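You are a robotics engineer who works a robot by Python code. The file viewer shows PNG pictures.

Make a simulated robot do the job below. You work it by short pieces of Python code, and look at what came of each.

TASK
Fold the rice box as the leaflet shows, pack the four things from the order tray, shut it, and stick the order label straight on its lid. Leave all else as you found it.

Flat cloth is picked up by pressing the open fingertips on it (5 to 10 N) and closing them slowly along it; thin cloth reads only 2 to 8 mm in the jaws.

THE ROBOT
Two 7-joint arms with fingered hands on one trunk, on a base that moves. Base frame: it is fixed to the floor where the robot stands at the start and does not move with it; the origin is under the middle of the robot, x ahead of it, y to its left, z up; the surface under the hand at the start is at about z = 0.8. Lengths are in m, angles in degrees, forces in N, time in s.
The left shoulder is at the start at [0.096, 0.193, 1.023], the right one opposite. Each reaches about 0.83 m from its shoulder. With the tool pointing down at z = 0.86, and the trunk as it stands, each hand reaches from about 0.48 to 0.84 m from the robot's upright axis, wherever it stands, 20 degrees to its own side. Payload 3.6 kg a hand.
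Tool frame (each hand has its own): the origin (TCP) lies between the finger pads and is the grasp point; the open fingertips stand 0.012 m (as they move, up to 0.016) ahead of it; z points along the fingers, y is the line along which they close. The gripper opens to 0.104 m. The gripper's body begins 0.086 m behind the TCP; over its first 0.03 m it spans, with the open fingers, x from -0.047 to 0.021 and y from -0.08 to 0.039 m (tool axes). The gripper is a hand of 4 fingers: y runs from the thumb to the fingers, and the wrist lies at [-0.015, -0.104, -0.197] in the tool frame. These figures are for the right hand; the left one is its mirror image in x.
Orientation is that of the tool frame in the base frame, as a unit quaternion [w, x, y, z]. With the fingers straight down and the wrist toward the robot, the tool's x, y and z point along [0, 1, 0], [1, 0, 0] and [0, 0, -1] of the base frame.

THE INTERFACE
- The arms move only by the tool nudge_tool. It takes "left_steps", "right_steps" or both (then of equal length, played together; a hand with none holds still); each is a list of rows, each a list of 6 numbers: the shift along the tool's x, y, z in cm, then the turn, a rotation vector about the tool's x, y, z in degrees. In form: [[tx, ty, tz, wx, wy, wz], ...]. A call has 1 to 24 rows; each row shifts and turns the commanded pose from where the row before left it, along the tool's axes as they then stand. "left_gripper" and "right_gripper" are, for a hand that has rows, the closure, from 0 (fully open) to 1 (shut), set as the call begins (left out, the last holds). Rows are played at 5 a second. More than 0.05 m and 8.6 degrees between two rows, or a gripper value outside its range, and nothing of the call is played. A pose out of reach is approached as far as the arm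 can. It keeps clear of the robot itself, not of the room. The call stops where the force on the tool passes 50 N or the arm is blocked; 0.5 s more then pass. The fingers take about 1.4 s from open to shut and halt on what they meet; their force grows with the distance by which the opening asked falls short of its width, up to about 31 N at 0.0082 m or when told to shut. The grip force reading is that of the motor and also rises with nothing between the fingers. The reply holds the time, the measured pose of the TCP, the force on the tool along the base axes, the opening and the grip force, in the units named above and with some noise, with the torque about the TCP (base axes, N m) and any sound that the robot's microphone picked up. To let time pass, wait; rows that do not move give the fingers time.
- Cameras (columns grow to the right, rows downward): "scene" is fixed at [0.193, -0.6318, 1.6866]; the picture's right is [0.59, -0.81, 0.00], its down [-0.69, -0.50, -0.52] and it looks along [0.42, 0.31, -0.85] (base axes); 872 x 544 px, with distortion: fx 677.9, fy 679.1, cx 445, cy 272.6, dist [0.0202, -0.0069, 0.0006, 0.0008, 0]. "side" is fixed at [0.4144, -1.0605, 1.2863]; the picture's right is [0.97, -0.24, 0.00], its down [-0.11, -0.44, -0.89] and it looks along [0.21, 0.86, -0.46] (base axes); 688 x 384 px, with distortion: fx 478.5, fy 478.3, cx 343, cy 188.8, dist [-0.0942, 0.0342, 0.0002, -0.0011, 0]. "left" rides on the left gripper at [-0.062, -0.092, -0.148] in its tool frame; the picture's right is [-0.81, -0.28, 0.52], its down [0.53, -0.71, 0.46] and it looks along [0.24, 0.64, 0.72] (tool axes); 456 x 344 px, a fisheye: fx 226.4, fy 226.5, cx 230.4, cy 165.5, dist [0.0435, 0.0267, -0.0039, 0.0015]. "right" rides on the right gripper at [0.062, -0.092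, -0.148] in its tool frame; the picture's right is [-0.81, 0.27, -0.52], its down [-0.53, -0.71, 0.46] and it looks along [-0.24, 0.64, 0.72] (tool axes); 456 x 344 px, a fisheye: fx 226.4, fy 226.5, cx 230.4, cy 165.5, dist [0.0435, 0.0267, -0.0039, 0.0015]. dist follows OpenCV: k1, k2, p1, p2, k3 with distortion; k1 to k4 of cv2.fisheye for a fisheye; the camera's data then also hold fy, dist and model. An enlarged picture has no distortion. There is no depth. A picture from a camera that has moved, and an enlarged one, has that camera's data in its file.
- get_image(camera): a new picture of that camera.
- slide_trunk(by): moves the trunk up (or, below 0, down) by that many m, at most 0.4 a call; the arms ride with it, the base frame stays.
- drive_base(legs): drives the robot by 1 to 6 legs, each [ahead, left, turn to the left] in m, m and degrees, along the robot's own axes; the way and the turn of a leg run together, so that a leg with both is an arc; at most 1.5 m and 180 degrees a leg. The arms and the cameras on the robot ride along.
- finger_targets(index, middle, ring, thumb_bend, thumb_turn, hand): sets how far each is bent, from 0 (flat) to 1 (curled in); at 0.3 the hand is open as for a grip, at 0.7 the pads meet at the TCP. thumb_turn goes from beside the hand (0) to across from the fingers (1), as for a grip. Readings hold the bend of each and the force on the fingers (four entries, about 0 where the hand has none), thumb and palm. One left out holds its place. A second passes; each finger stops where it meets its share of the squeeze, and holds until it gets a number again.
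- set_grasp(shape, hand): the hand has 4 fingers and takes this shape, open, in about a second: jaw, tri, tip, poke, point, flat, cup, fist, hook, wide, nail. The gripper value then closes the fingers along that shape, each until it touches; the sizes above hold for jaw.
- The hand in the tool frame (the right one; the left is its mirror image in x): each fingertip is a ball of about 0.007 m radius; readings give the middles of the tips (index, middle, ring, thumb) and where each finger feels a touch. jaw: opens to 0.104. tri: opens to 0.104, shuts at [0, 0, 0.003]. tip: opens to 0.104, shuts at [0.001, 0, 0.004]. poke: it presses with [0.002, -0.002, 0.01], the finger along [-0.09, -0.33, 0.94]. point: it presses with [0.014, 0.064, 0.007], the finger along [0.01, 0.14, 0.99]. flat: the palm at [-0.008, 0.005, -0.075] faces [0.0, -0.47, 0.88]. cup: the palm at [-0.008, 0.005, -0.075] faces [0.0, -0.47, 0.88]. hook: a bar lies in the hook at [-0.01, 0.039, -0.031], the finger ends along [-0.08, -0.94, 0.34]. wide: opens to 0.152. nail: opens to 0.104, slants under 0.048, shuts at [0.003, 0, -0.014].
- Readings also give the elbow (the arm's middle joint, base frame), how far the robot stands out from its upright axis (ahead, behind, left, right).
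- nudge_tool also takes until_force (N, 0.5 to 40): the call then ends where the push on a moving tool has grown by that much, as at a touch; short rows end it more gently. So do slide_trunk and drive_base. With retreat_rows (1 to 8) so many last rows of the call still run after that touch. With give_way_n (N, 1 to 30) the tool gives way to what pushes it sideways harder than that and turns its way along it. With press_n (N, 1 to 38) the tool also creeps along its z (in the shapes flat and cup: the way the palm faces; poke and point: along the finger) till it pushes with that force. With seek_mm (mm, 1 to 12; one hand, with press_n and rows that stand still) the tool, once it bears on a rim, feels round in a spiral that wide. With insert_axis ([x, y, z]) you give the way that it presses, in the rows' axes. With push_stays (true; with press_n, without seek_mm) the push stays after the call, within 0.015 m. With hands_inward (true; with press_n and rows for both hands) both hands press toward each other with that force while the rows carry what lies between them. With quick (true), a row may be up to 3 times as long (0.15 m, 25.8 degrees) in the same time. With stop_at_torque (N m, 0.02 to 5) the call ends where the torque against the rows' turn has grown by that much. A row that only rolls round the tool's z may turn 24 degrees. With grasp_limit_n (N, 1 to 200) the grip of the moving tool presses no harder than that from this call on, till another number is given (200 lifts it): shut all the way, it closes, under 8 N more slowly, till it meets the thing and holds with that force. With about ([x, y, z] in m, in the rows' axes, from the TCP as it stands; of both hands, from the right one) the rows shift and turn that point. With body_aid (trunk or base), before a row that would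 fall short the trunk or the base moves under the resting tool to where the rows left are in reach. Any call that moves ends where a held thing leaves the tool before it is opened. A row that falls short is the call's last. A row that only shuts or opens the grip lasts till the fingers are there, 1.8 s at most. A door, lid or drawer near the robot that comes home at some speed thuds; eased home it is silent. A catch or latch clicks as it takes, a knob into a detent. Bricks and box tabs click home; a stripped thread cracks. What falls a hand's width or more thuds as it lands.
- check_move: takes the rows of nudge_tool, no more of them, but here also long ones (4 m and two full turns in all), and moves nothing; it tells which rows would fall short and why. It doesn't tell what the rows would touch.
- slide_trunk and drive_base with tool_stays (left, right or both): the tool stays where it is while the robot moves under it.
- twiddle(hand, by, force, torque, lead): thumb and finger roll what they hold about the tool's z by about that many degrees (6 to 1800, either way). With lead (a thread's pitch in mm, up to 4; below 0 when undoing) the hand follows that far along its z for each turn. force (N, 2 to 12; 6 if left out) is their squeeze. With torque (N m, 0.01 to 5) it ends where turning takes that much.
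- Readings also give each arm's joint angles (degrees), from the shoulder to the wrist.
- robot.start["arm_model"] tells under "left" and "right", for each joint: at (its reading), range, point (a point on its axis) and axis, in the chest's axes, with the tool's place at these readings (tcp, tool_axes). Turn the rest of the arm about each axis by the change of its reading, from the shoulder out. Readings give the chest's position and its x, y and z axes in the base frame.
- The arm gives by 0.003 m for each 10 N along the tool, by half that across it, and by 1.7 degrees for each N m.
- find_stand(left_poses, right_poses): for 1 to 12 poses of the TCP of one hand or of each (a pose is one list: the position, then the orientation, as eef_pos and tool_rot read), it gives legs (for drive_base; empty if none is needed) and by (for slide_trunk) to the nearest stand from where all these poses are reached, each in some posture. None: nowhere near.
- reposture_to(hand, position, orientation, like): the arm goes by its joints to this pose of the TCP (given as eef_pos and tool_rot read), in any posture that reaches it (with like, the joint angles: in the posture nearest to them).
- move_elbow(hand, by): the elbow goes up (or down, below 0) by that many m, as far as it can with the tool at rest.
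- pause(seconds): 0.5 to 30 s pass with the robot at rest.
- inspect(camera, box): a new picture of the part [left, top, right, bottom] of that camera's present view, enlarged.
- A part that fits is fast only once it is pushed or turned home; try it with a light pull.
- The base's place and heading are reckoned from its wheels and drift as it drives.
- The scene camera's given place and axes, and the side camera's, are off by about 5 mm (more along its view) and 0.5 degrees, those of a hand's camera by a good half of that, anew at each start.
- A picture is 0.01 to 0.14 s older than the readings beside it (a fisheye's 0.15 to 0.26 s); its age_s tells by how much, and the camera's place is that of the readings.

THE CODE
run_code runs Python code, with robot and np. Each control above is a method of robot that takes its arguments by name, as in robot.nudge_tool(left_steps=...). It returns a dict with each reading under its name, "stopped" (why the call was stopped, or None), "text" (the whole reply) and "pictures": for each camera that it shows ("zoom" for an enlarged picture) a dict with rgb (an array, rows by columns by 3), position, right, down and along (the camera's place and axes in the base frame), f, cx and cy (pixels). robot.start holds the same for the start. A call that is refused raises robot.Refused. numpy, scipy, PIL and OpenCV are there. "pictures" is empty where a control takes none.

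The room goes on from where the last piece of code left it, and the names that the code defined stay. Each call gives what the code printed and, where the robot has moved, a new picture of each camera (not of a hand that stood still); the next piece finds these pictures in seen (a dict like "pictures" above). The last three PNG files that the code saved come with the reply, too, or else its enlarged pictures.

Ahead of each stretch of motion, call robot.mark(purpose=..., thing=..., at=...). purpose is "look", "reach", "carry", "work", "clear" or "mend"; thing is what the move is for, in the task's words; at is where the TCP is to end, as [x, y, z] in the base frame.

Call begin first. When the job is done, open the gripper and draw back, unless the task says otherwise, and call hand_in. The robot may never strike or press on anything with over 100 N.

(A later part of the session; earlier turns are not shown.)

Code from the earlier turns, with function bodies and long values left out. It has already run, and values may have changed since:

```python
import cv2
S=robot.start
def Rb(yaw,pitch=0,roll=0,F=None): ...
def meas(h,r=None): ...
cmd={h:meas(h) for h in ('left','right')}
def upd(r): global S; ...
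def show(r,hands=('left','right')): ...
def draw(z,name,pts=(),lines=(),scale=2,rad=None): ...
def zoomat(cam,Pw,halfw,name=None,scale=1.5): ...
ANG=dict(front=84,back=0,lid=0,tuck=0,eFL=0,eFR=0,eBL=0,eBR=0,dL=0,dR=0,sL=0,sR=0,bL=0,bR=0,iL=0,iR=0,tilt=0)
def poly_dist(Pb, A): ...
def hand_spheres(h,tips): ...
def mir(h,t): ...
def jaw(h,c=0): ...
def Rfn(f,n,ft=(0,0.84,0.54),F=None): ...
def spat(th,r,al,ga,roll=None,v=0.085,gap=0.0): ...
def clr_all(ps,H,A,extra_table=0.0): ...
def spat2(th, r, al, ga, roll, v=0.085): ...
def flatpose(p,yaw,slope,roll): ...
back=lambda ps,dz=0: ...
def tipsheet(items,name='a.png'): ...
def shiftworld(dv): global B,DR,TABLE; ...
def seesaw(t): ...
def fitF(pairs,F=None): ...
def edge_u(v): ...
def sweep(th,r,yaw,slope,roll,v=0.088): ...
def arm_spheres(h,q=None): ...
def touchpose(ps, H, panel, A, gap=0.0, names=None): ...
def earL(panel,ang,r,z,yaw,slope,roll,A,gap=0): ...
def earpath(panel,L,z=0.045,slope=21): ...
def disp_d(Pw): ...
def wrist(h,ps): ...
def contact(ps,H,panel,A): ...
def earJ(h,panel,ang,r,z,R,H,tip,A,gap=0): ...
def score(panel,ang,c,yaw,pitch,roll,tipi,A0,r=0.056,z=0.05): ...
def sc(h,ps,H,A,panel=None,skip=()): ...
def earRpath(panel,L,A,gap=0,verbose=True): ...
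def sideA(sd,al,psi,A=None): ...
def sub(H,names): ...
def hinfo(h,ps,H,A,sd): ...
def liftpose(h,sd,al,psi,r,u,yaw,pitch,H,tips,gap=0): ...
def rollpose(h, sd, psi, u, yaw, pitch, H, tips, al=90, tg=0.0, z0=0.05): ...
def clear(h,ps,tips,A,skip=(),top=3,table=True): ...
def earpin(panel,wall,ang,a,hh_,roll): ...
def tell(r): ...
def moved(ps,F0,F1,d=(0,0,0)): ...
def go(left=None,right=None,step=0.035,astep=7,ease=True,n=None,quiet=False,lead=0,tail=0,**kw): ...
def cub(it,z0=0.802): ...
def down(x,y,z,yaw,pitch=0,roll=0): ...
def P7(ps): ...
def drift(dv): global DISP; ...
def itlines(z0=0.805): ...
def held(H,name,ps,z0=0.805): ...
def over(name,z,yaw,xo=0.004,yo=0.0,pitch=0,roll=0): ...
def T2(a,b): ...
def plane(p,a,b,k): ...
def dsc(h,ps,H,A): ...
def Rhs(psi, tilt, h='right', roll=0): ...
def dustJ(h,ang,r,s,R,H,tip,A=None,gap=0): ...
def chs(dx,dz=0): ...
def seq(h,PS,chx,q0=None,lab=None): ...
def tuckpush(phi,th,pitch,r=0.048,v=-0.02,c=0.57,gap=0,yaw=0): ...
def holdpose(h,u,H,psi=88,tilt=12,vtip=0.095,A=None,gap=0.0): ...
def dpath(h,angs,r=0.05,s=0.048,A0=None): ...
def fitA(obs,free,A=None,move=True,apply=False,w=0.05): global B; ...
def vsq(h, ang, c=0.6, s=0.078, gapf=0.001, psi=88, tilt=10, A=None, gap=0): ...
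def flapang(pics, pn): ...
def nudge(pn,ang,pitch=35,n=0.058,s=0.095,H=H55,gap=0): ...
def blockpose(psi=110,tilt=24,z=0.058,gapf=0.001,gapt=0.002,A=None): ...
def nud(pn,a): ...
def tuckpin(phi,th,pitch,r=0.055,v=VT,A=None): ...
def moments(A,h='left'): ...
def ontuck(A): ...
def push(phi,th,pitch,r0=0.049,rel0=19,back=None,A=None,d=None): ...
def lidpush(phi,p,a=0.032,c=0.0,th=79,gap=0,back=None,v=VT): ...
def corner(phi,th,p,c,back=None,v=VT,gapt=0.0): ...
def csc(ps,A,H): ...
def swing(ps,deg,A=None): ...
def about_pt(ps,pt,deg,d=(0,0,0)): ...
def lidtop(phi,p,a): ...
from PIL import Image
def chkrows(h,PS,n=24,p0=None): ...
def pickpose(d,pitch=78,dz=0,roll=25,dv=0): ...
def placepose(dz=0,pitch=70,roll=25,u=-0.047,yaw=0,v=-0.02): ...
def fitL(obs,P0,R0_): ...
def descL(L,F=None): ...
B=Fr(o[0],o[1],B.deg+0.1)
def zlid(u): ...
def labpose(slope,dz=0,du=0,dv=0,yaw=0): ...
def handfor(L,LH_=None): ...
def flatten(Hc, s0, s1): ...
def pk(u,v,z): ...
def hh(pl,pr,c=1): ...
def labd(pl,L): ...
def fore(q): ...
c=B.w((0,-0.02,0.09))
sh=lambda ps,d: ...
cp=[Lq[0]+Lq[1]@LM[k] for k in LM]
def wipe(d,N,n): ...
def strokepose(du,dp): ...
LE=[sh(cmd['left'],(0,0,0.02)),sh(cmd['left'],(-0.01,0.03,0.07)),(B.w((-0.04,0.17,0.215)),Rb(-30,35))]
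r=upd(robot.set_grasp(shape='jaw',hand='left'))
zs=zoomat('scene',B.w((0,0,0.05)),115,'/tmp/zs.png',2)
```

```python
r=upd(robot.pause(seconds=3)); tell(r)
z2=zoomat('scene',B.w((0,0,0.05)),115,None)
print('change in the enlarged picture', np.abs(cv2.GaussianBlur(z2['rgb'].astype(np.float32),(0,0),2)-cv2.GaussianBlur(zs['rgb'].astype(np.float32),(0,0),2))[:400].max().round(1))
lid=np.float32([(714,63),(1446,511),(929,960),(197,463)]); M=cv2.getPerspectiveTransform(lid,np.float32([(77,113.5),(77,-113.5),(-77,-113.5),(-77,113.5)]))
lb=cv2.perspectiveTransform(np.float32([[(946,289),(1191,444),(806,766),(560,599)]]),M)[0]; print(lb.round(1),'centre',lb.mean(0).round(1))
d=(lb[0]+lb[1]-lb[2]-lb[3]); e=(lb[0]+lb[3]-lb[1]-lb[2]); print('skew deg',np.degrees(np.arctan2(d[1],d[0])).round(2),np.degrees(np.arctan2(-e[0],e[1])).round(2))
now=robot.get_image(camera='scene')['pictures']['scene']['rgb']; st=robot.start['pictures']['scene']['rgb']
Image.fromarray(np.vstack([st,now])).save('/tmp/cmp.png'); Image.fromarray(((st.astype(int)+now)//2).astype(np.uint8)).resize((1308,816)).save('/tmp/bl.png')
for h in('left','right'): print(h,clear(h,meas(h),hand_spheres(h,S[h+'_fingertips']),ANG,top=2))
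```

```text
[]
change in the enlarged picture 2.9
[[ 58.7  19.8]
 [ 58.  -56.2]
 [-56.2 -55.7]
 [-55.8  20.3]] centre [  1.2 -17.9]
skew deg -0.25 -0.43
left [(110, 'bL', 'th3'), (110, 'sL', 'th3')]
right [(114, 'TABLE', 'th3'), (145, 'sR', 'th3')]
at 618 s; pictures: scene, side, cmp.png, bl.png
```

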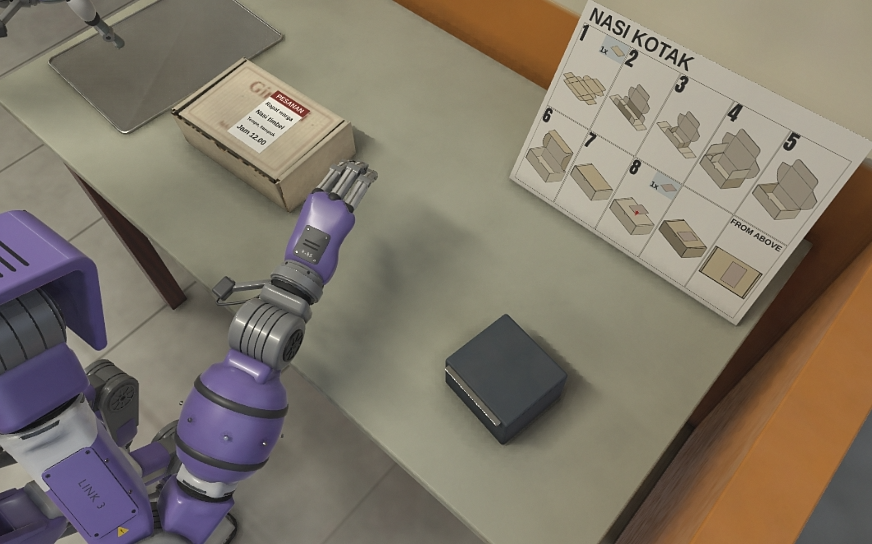

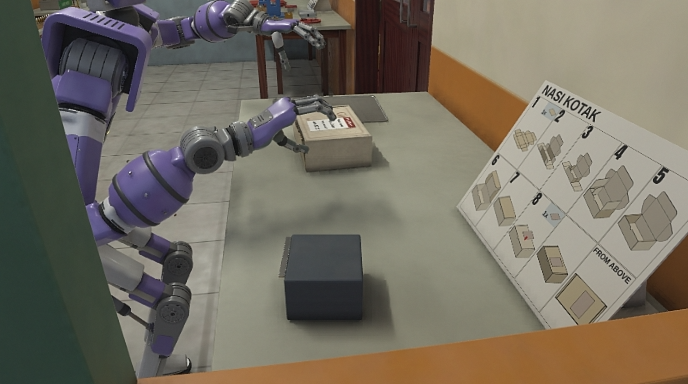

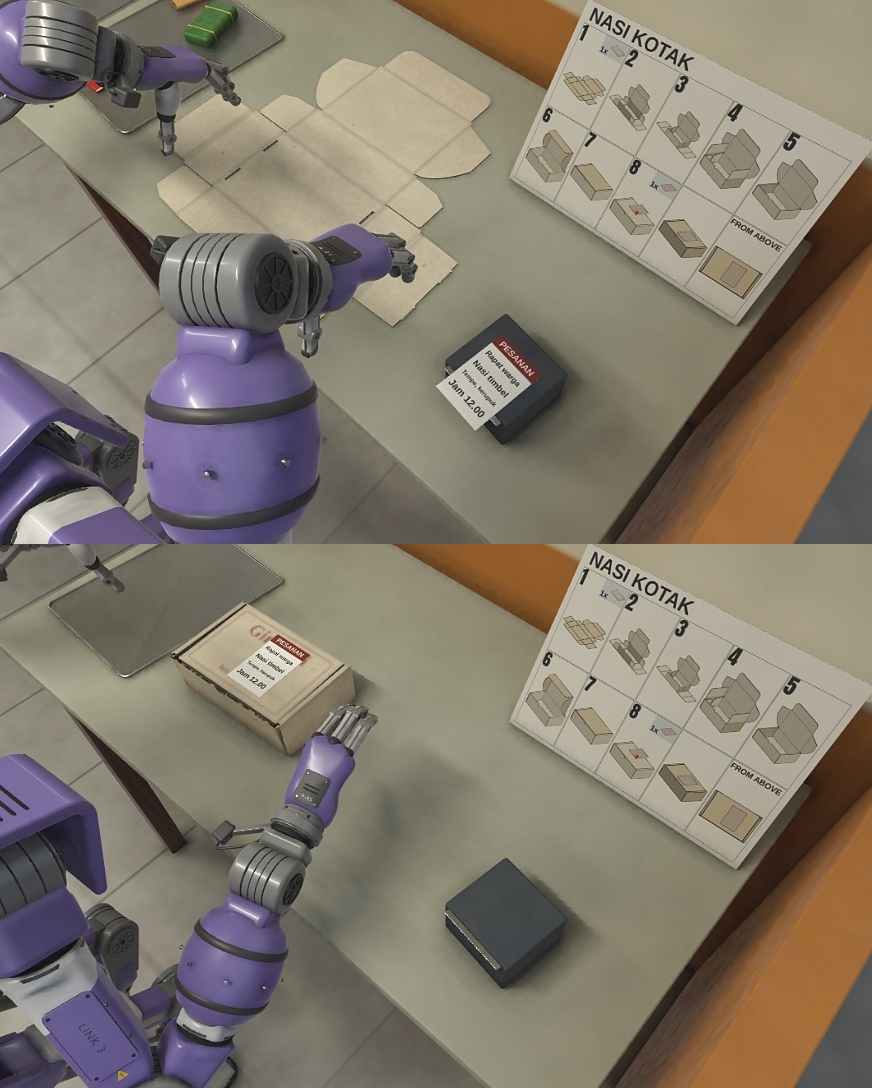

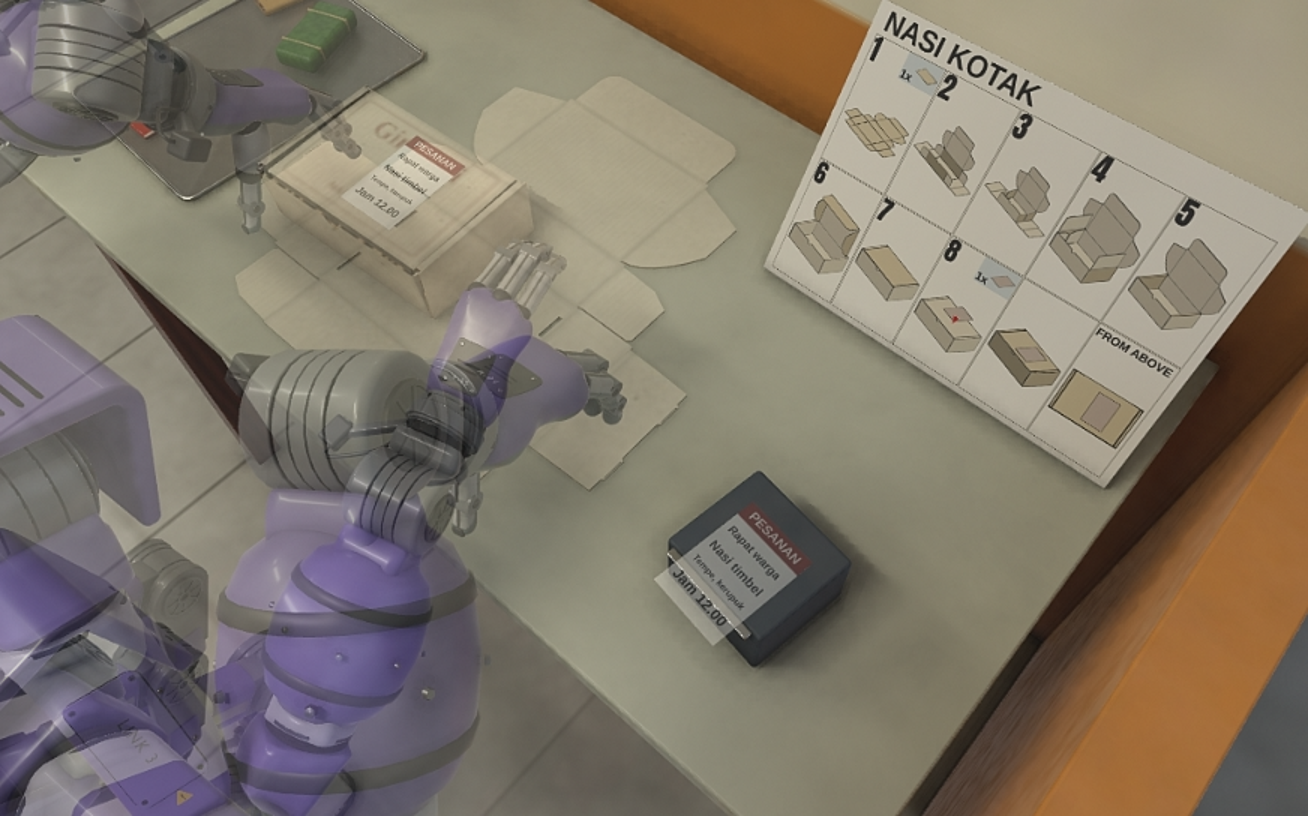

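Request:
hand_in()

```text
Handed in.
```

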